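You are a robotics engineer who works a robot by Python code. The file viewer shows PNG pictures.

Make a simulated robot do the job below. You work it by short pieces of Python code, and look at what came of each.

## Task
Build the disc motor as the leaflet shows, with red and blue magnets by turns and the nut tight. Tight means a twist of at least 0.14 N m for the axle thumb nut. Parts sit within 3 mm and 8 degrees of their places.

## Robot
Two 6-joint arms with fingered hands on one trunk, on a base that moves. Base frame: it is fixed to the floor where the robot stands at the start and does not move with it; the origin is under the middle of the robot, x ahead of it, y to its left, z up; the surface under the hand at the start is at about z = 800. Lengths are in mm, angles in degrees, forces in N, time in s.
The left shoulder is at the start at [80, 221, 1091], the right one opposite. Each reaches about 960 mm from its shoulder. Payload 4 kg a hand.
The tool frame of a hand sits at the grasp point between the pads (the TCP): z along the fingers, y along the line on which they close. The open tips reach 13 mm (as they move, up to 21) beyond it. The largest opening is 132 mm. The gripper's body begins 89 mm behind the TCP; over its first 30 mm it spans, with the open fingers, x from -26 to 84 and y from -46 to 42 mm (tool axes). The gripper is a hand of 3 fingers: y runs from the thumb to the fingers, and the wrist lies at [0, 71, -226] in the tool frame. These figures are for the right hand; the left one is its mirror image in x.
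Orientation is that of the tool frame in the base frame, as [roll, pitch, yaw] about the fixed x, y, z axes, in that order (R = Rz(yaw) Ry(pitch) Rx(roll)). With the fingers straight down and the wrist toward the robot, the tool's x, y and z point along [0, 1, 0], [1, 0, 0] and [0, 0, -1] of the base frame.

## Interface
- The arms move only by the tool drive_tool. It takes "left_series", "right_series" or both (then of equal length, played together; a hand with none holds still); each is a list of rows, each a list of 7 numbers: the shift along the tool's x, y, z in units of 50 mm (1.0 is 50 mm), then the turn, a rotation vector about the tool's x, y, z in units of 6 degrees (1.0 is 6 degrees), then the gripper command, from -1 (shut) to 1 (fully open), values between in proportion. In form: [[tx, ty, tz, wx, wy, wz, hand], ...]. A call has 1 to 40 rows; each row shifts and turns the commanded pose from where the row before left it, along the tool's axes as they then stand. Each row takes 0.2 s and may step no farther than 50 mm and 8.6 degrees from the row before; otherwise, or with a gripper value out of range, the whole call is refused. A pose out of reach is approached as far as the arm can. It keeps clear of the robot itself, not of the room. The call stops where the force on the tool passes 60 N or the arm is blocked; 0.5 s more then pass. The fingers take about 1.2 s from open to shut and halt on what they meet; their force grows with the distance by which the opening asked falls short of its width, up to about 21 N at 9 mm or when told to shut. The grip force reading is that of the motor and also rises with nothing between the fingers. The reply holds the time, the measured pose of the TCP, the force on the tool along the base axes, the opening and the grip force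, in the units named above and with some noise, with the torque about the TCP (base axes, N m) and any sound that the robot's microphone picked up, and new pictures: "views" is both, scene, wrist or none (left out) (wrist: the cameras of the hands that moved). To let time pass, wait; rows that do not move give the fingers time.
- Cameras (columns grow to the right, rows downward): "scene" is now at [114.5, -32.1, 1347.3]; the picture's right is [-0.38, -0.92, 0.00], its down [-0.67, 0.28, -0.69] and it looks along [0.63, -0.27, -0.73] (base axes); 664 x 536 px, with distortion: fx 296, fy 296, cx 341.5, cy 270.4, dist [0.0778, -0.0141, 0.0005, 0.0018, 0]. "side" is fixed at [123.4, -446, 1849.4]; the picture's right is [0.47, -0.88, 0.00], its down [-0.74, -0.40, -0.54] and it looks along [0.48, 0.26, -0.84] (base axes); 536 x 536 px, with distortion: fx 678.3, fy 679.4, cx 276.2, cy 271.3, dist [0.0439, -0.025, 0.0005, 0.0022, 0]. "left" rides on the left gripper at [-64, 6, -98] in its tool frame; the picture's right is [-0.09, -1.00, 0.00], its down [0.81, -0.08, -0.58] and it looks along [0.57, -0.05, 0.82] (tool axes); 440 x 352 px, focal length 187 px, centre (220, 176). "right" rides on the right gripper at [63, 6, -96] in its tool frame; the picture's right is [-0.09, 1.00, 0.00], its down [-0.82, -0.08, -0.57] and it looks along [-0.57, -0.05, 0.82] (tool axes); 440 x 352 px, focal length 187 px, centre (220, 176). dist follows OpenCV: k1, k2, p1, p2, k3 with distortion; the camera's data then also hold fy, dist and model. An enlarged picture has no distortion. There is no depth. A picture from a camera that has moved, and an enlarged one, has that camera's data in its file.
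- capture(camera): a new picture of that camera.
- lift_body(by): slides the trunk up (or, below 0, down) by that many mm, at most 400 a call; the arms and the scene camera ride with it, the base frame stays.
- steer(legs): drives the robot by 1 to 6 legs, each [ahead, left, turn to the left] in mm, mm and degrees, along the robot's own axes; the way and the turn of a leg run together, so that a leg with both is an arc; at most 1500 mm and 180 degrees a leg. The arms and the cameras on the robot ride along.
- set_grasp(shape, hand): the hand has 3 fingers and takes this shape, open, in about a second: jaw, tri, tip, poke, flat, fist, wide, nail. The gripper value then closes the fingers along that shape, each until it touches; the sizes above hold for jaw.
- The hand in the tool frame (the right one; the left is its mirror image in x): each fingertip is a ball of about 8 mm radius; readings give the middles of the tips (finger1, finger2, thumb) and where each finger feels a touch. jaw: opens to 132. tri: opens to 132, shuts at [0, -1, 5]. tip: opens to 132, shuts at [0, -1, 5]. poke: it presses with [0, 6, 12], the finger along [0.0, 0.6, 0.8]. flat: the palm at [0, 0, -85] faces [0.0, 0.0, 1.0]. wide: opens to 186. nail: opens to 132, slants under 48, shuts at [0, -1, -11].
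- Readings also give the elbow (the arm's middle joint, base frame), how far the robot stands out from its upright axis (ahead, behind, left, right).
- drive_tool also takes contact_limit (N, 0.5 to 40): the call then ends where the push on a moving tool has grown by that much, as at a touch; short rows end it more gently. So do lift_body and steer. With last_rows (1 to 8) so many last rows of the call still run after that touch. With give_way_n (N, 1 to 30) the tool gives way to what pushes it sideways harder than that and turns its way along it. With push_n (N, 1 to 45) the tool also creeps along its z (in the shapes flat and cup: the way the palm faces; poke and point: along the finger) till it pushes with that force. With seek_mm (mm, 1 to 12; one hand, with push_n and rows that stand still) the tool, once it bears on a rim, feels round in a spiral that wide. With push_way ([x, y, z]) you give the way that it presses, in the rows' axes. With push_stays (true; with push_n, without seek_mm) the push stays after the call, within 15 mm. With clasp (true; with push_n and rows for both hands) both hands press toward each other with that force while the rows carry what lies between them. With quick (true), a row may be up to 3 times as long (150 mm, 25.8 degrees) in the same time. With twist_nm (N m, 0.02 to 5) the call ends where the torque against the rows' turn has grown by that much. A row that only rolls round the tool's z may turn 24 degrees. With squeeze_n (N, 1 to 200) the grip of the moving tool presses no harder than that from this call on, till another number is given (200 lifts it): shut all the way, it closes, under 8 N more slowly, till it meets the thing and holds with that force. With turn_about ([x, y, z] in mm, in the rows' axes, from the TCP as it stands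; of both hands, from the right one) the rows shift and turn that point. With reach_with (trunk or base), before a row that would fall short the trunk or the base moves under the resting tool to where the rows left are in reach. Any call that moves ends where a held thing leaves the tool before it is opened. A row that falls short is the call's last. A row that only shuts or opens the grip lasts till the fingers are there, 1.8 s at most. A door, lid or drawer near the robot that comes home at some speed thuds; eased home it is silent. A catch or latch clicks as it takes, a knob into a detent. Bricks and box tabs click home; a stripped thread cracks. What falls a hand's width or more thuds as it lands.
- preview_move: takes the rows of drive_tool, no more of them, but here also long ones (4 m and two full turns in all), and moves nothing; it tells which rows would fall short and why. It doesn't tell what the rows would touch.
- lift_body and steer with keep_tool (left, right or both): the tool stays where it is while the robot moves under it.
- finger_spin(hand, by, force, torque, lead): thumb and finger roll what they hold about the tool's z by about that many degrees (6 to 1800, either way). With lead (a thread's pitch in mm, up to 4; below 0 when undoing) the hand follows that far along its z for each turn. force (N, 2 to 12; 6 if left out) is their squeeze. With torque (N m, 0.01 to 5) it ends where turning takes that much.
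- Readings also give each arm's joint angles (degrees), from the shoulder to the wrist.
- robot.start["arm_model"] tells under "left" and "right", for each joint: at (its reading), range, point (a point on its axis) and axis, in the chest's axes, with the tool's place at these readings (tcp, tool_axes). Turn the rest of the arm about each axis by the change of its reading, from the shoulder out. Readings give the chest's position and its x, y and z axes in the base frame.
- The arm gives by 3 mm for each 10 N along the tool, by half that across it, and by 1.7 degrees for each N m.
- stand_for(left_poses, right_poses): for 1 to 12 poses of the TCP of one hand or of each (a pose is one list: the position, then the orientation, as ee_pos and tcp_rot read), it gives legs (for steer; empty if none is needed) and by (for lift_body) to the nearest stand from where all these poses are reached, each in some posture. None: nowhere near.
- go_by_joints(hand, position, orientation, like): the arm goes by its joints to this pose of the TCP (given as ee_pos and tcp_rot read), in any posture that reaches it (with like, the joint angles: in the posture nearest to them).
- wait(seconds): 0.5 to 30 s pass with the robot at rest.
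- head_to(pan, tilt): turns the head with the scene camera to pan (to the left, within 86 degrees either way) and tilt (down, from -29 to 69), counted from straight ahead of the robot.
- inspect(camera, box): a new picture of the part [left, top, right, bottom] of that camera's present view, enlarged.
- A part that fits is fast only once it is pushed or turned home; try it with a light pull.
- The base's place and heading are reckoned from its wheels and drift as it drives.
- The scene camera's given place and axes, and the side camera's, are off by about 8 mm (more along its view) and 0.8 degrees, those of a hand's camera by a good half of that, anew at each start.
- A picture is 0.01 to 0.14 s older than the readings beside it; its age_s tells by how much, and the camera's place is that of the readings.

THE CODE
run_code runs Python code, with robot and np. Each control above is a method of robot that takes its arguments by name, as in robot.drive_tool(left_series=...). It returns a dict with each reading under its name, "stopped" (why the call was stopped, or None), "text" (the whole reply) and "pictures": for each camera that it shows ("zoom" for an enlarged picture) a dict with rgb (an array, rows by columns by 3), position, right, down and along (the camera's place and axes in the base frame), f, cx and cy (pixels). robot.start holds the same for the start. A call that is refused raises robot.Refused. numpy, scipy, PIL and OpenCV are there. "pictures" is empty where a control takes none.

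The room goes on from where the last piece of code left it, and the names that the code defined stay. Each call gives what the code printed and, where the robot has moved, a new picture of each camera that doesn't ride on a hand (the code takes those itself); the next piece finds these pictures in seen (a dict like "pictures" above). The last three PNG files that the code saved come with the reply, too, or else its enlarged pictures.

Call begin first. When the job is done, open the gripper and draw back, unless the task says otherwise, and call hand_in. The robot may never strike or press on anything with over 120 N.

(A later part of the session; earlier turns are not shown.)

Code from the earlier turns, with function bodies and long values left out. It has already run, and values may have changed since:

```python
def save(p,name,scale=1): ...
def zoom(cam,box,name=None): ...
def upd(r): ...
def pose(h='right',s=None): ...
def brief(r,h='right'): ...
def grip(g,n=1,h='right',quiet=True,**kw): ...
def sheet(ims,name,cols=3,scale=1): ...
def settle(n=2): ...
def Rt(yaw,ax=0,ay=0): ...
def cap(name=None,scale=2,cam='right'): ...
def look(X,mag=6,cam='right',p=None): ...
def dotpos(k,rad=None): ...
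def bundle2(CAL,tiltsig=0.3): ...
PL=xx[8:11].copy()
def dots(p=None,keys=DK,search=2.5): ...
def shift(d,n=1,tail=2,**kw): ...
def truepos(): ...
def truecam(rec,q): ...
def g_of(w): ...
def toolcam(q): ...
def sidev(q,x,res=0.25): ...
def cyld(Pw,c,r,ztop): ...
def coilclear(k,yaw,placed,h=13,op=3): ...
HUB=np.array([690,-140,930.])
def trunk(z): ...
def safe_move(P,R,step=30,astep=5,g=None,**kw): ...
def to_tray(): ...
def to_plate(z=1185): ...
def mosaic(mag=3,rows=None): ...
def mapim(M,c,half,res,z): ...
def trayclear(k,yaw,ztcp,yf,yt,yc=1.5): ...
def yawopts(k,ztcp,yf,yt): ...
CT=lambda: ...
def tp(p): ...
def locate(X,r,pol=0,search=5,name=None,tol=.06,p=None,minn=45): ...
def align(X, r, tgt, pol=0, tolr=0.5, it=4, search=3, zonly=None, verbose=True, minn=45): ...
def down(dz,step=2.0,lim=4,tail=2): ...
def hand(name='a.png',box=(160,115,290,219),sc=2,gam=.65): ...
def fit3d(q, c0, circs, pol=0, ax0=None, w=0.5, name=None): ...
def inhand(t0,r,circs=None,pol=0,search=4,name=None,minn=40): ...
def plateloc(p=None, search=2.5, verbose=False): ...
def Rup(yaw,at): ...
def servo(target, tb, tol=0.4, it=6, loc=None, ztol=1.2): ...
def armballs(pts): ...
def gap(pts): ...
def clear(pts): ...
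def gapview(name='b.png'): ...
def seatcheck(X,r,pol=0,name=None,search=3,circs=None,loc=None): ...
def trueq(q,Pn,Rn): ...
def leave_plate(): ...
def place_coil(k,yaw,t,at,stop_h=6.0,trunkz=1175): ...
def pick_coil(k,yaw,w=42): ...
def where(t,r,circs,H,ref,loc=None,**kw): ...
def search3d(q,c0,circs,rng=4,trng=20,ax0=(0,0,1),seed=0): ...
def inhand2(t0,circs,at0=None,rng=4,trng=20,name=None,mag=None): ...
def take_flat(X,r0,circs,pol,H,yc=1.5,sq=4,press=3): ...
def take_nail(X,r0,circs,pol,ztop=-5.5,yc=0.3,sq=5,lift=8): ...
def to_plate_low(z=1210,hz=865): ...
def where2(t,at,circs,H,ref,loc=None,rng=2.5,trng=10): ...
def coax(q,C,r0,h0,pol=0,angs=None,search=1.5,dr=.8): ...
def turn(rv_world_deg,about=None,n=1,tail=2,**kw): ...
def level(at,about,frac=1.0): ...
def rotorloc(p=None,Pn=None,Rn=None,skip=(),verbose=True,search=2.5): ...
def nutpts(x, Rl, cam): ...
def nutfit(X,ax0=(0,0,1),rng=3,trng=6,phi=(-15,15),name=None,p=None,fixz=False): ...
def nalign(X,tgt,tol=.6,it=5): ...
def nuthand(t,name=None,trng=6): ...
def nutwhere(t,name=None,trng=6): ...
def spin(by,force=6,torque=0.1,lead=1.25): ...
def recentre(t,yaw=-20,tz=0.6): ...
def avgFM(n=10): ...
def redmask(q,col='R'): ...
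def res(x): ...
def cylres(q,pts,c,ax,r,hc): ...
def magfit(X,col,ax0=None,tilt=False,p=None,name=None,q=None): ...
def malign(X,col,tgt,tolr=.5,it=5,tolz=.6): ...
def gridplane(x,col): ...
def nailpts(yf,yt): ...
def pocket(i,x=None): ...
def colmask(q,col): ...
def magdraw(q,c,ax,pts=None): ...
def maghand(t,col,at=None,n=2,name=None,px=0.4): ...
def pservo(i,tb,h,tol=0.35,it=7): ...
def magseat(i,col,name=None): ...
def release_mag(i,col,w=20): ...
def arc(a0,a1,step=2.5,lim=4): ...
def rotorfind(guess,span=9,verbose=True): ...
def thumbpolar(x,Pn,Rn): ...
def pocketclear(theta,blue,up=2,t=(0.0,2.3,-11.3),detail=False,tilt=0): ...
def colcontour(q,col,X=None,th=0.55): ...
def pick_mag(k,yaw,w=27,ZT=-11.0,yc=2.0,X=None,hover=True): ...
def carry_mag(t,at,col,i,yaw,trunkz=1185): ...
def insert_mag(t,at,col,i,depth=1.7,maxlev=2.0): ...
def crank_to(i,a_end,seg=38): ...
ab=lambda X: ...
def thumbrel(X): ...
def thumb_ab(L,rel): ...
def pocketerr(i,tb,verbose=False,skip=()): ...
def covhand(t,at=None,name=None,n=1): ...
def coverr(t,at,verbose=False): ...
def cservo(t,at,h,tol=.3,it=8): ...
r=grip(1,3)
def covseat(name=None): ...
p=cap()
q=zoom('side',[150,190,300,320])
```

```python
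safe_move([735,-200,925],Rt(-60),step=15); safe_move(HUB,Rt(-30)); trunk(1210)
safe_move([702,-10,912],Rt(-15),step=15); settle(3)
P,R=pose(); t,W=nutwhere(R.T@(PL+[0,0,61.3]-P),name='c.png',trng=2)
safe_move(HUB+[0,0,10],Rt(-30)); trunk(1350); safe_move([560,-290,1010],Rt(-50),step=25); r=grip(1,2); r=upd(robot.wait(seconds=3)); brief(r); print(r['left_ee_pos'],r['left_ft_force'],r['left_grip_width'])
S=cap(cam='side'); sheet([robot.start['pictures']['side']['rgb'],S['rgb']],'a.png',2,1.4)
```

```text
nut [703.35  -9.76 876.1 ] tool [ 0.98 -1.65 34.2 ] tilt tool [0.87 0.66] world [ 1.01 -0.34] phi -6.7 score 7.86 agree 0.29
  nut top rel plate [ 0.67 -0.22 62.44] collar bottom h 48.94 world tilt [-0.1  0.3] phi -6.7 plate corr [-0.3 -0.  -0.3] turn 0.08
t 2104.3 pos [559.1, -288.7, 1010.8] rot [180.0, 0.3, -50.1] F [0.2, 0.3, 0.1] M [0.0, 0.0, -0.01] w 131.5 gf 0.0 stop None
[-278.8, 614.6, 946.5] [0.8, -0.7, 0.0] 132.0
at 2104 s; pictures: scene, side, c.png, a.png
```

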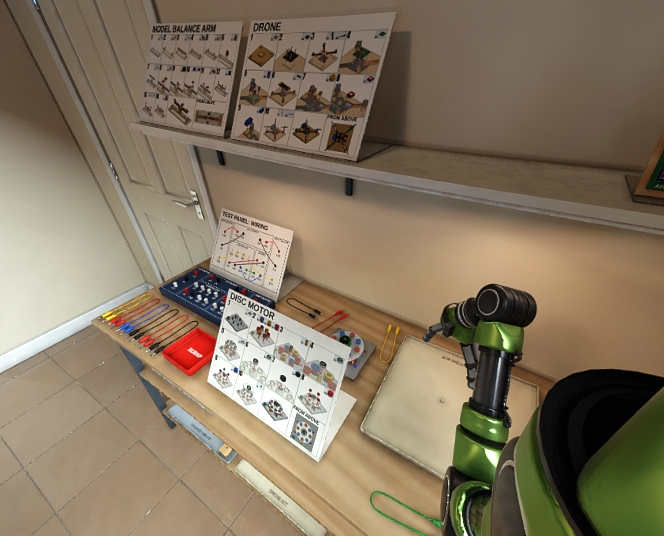

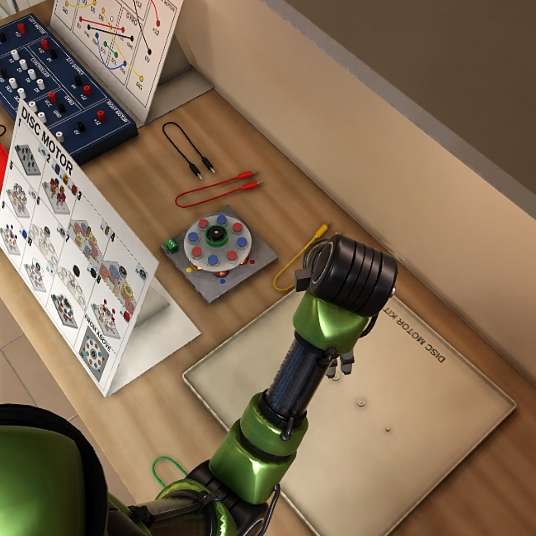

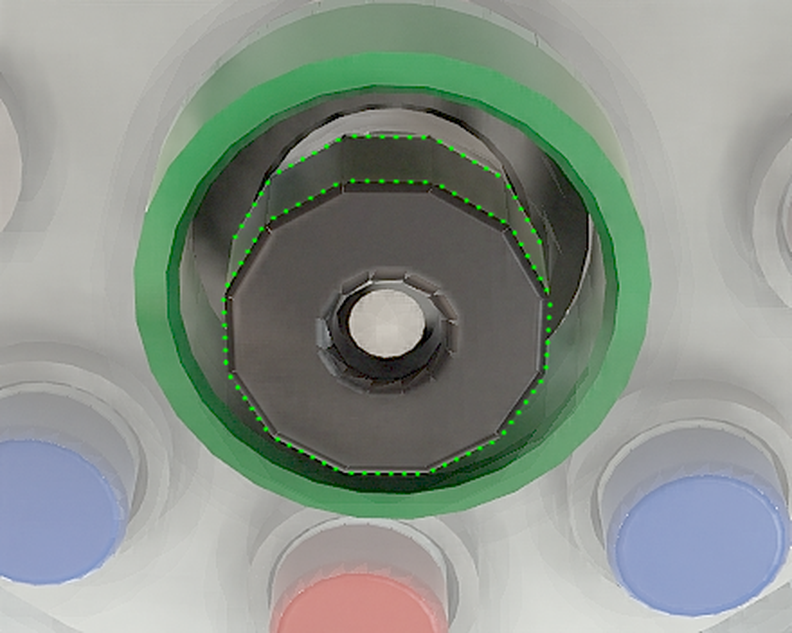

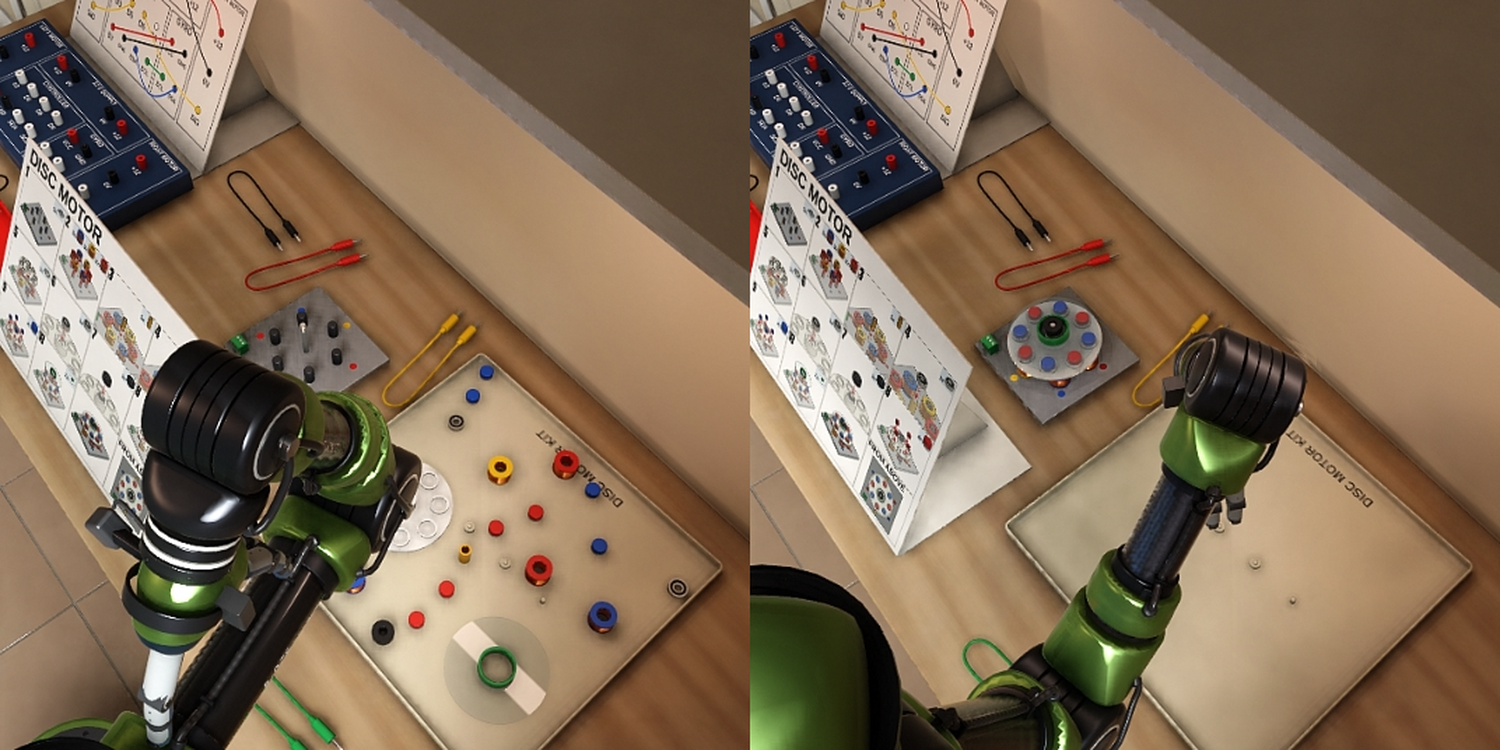

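Request:
hand_in()

```text
Handed in.
```

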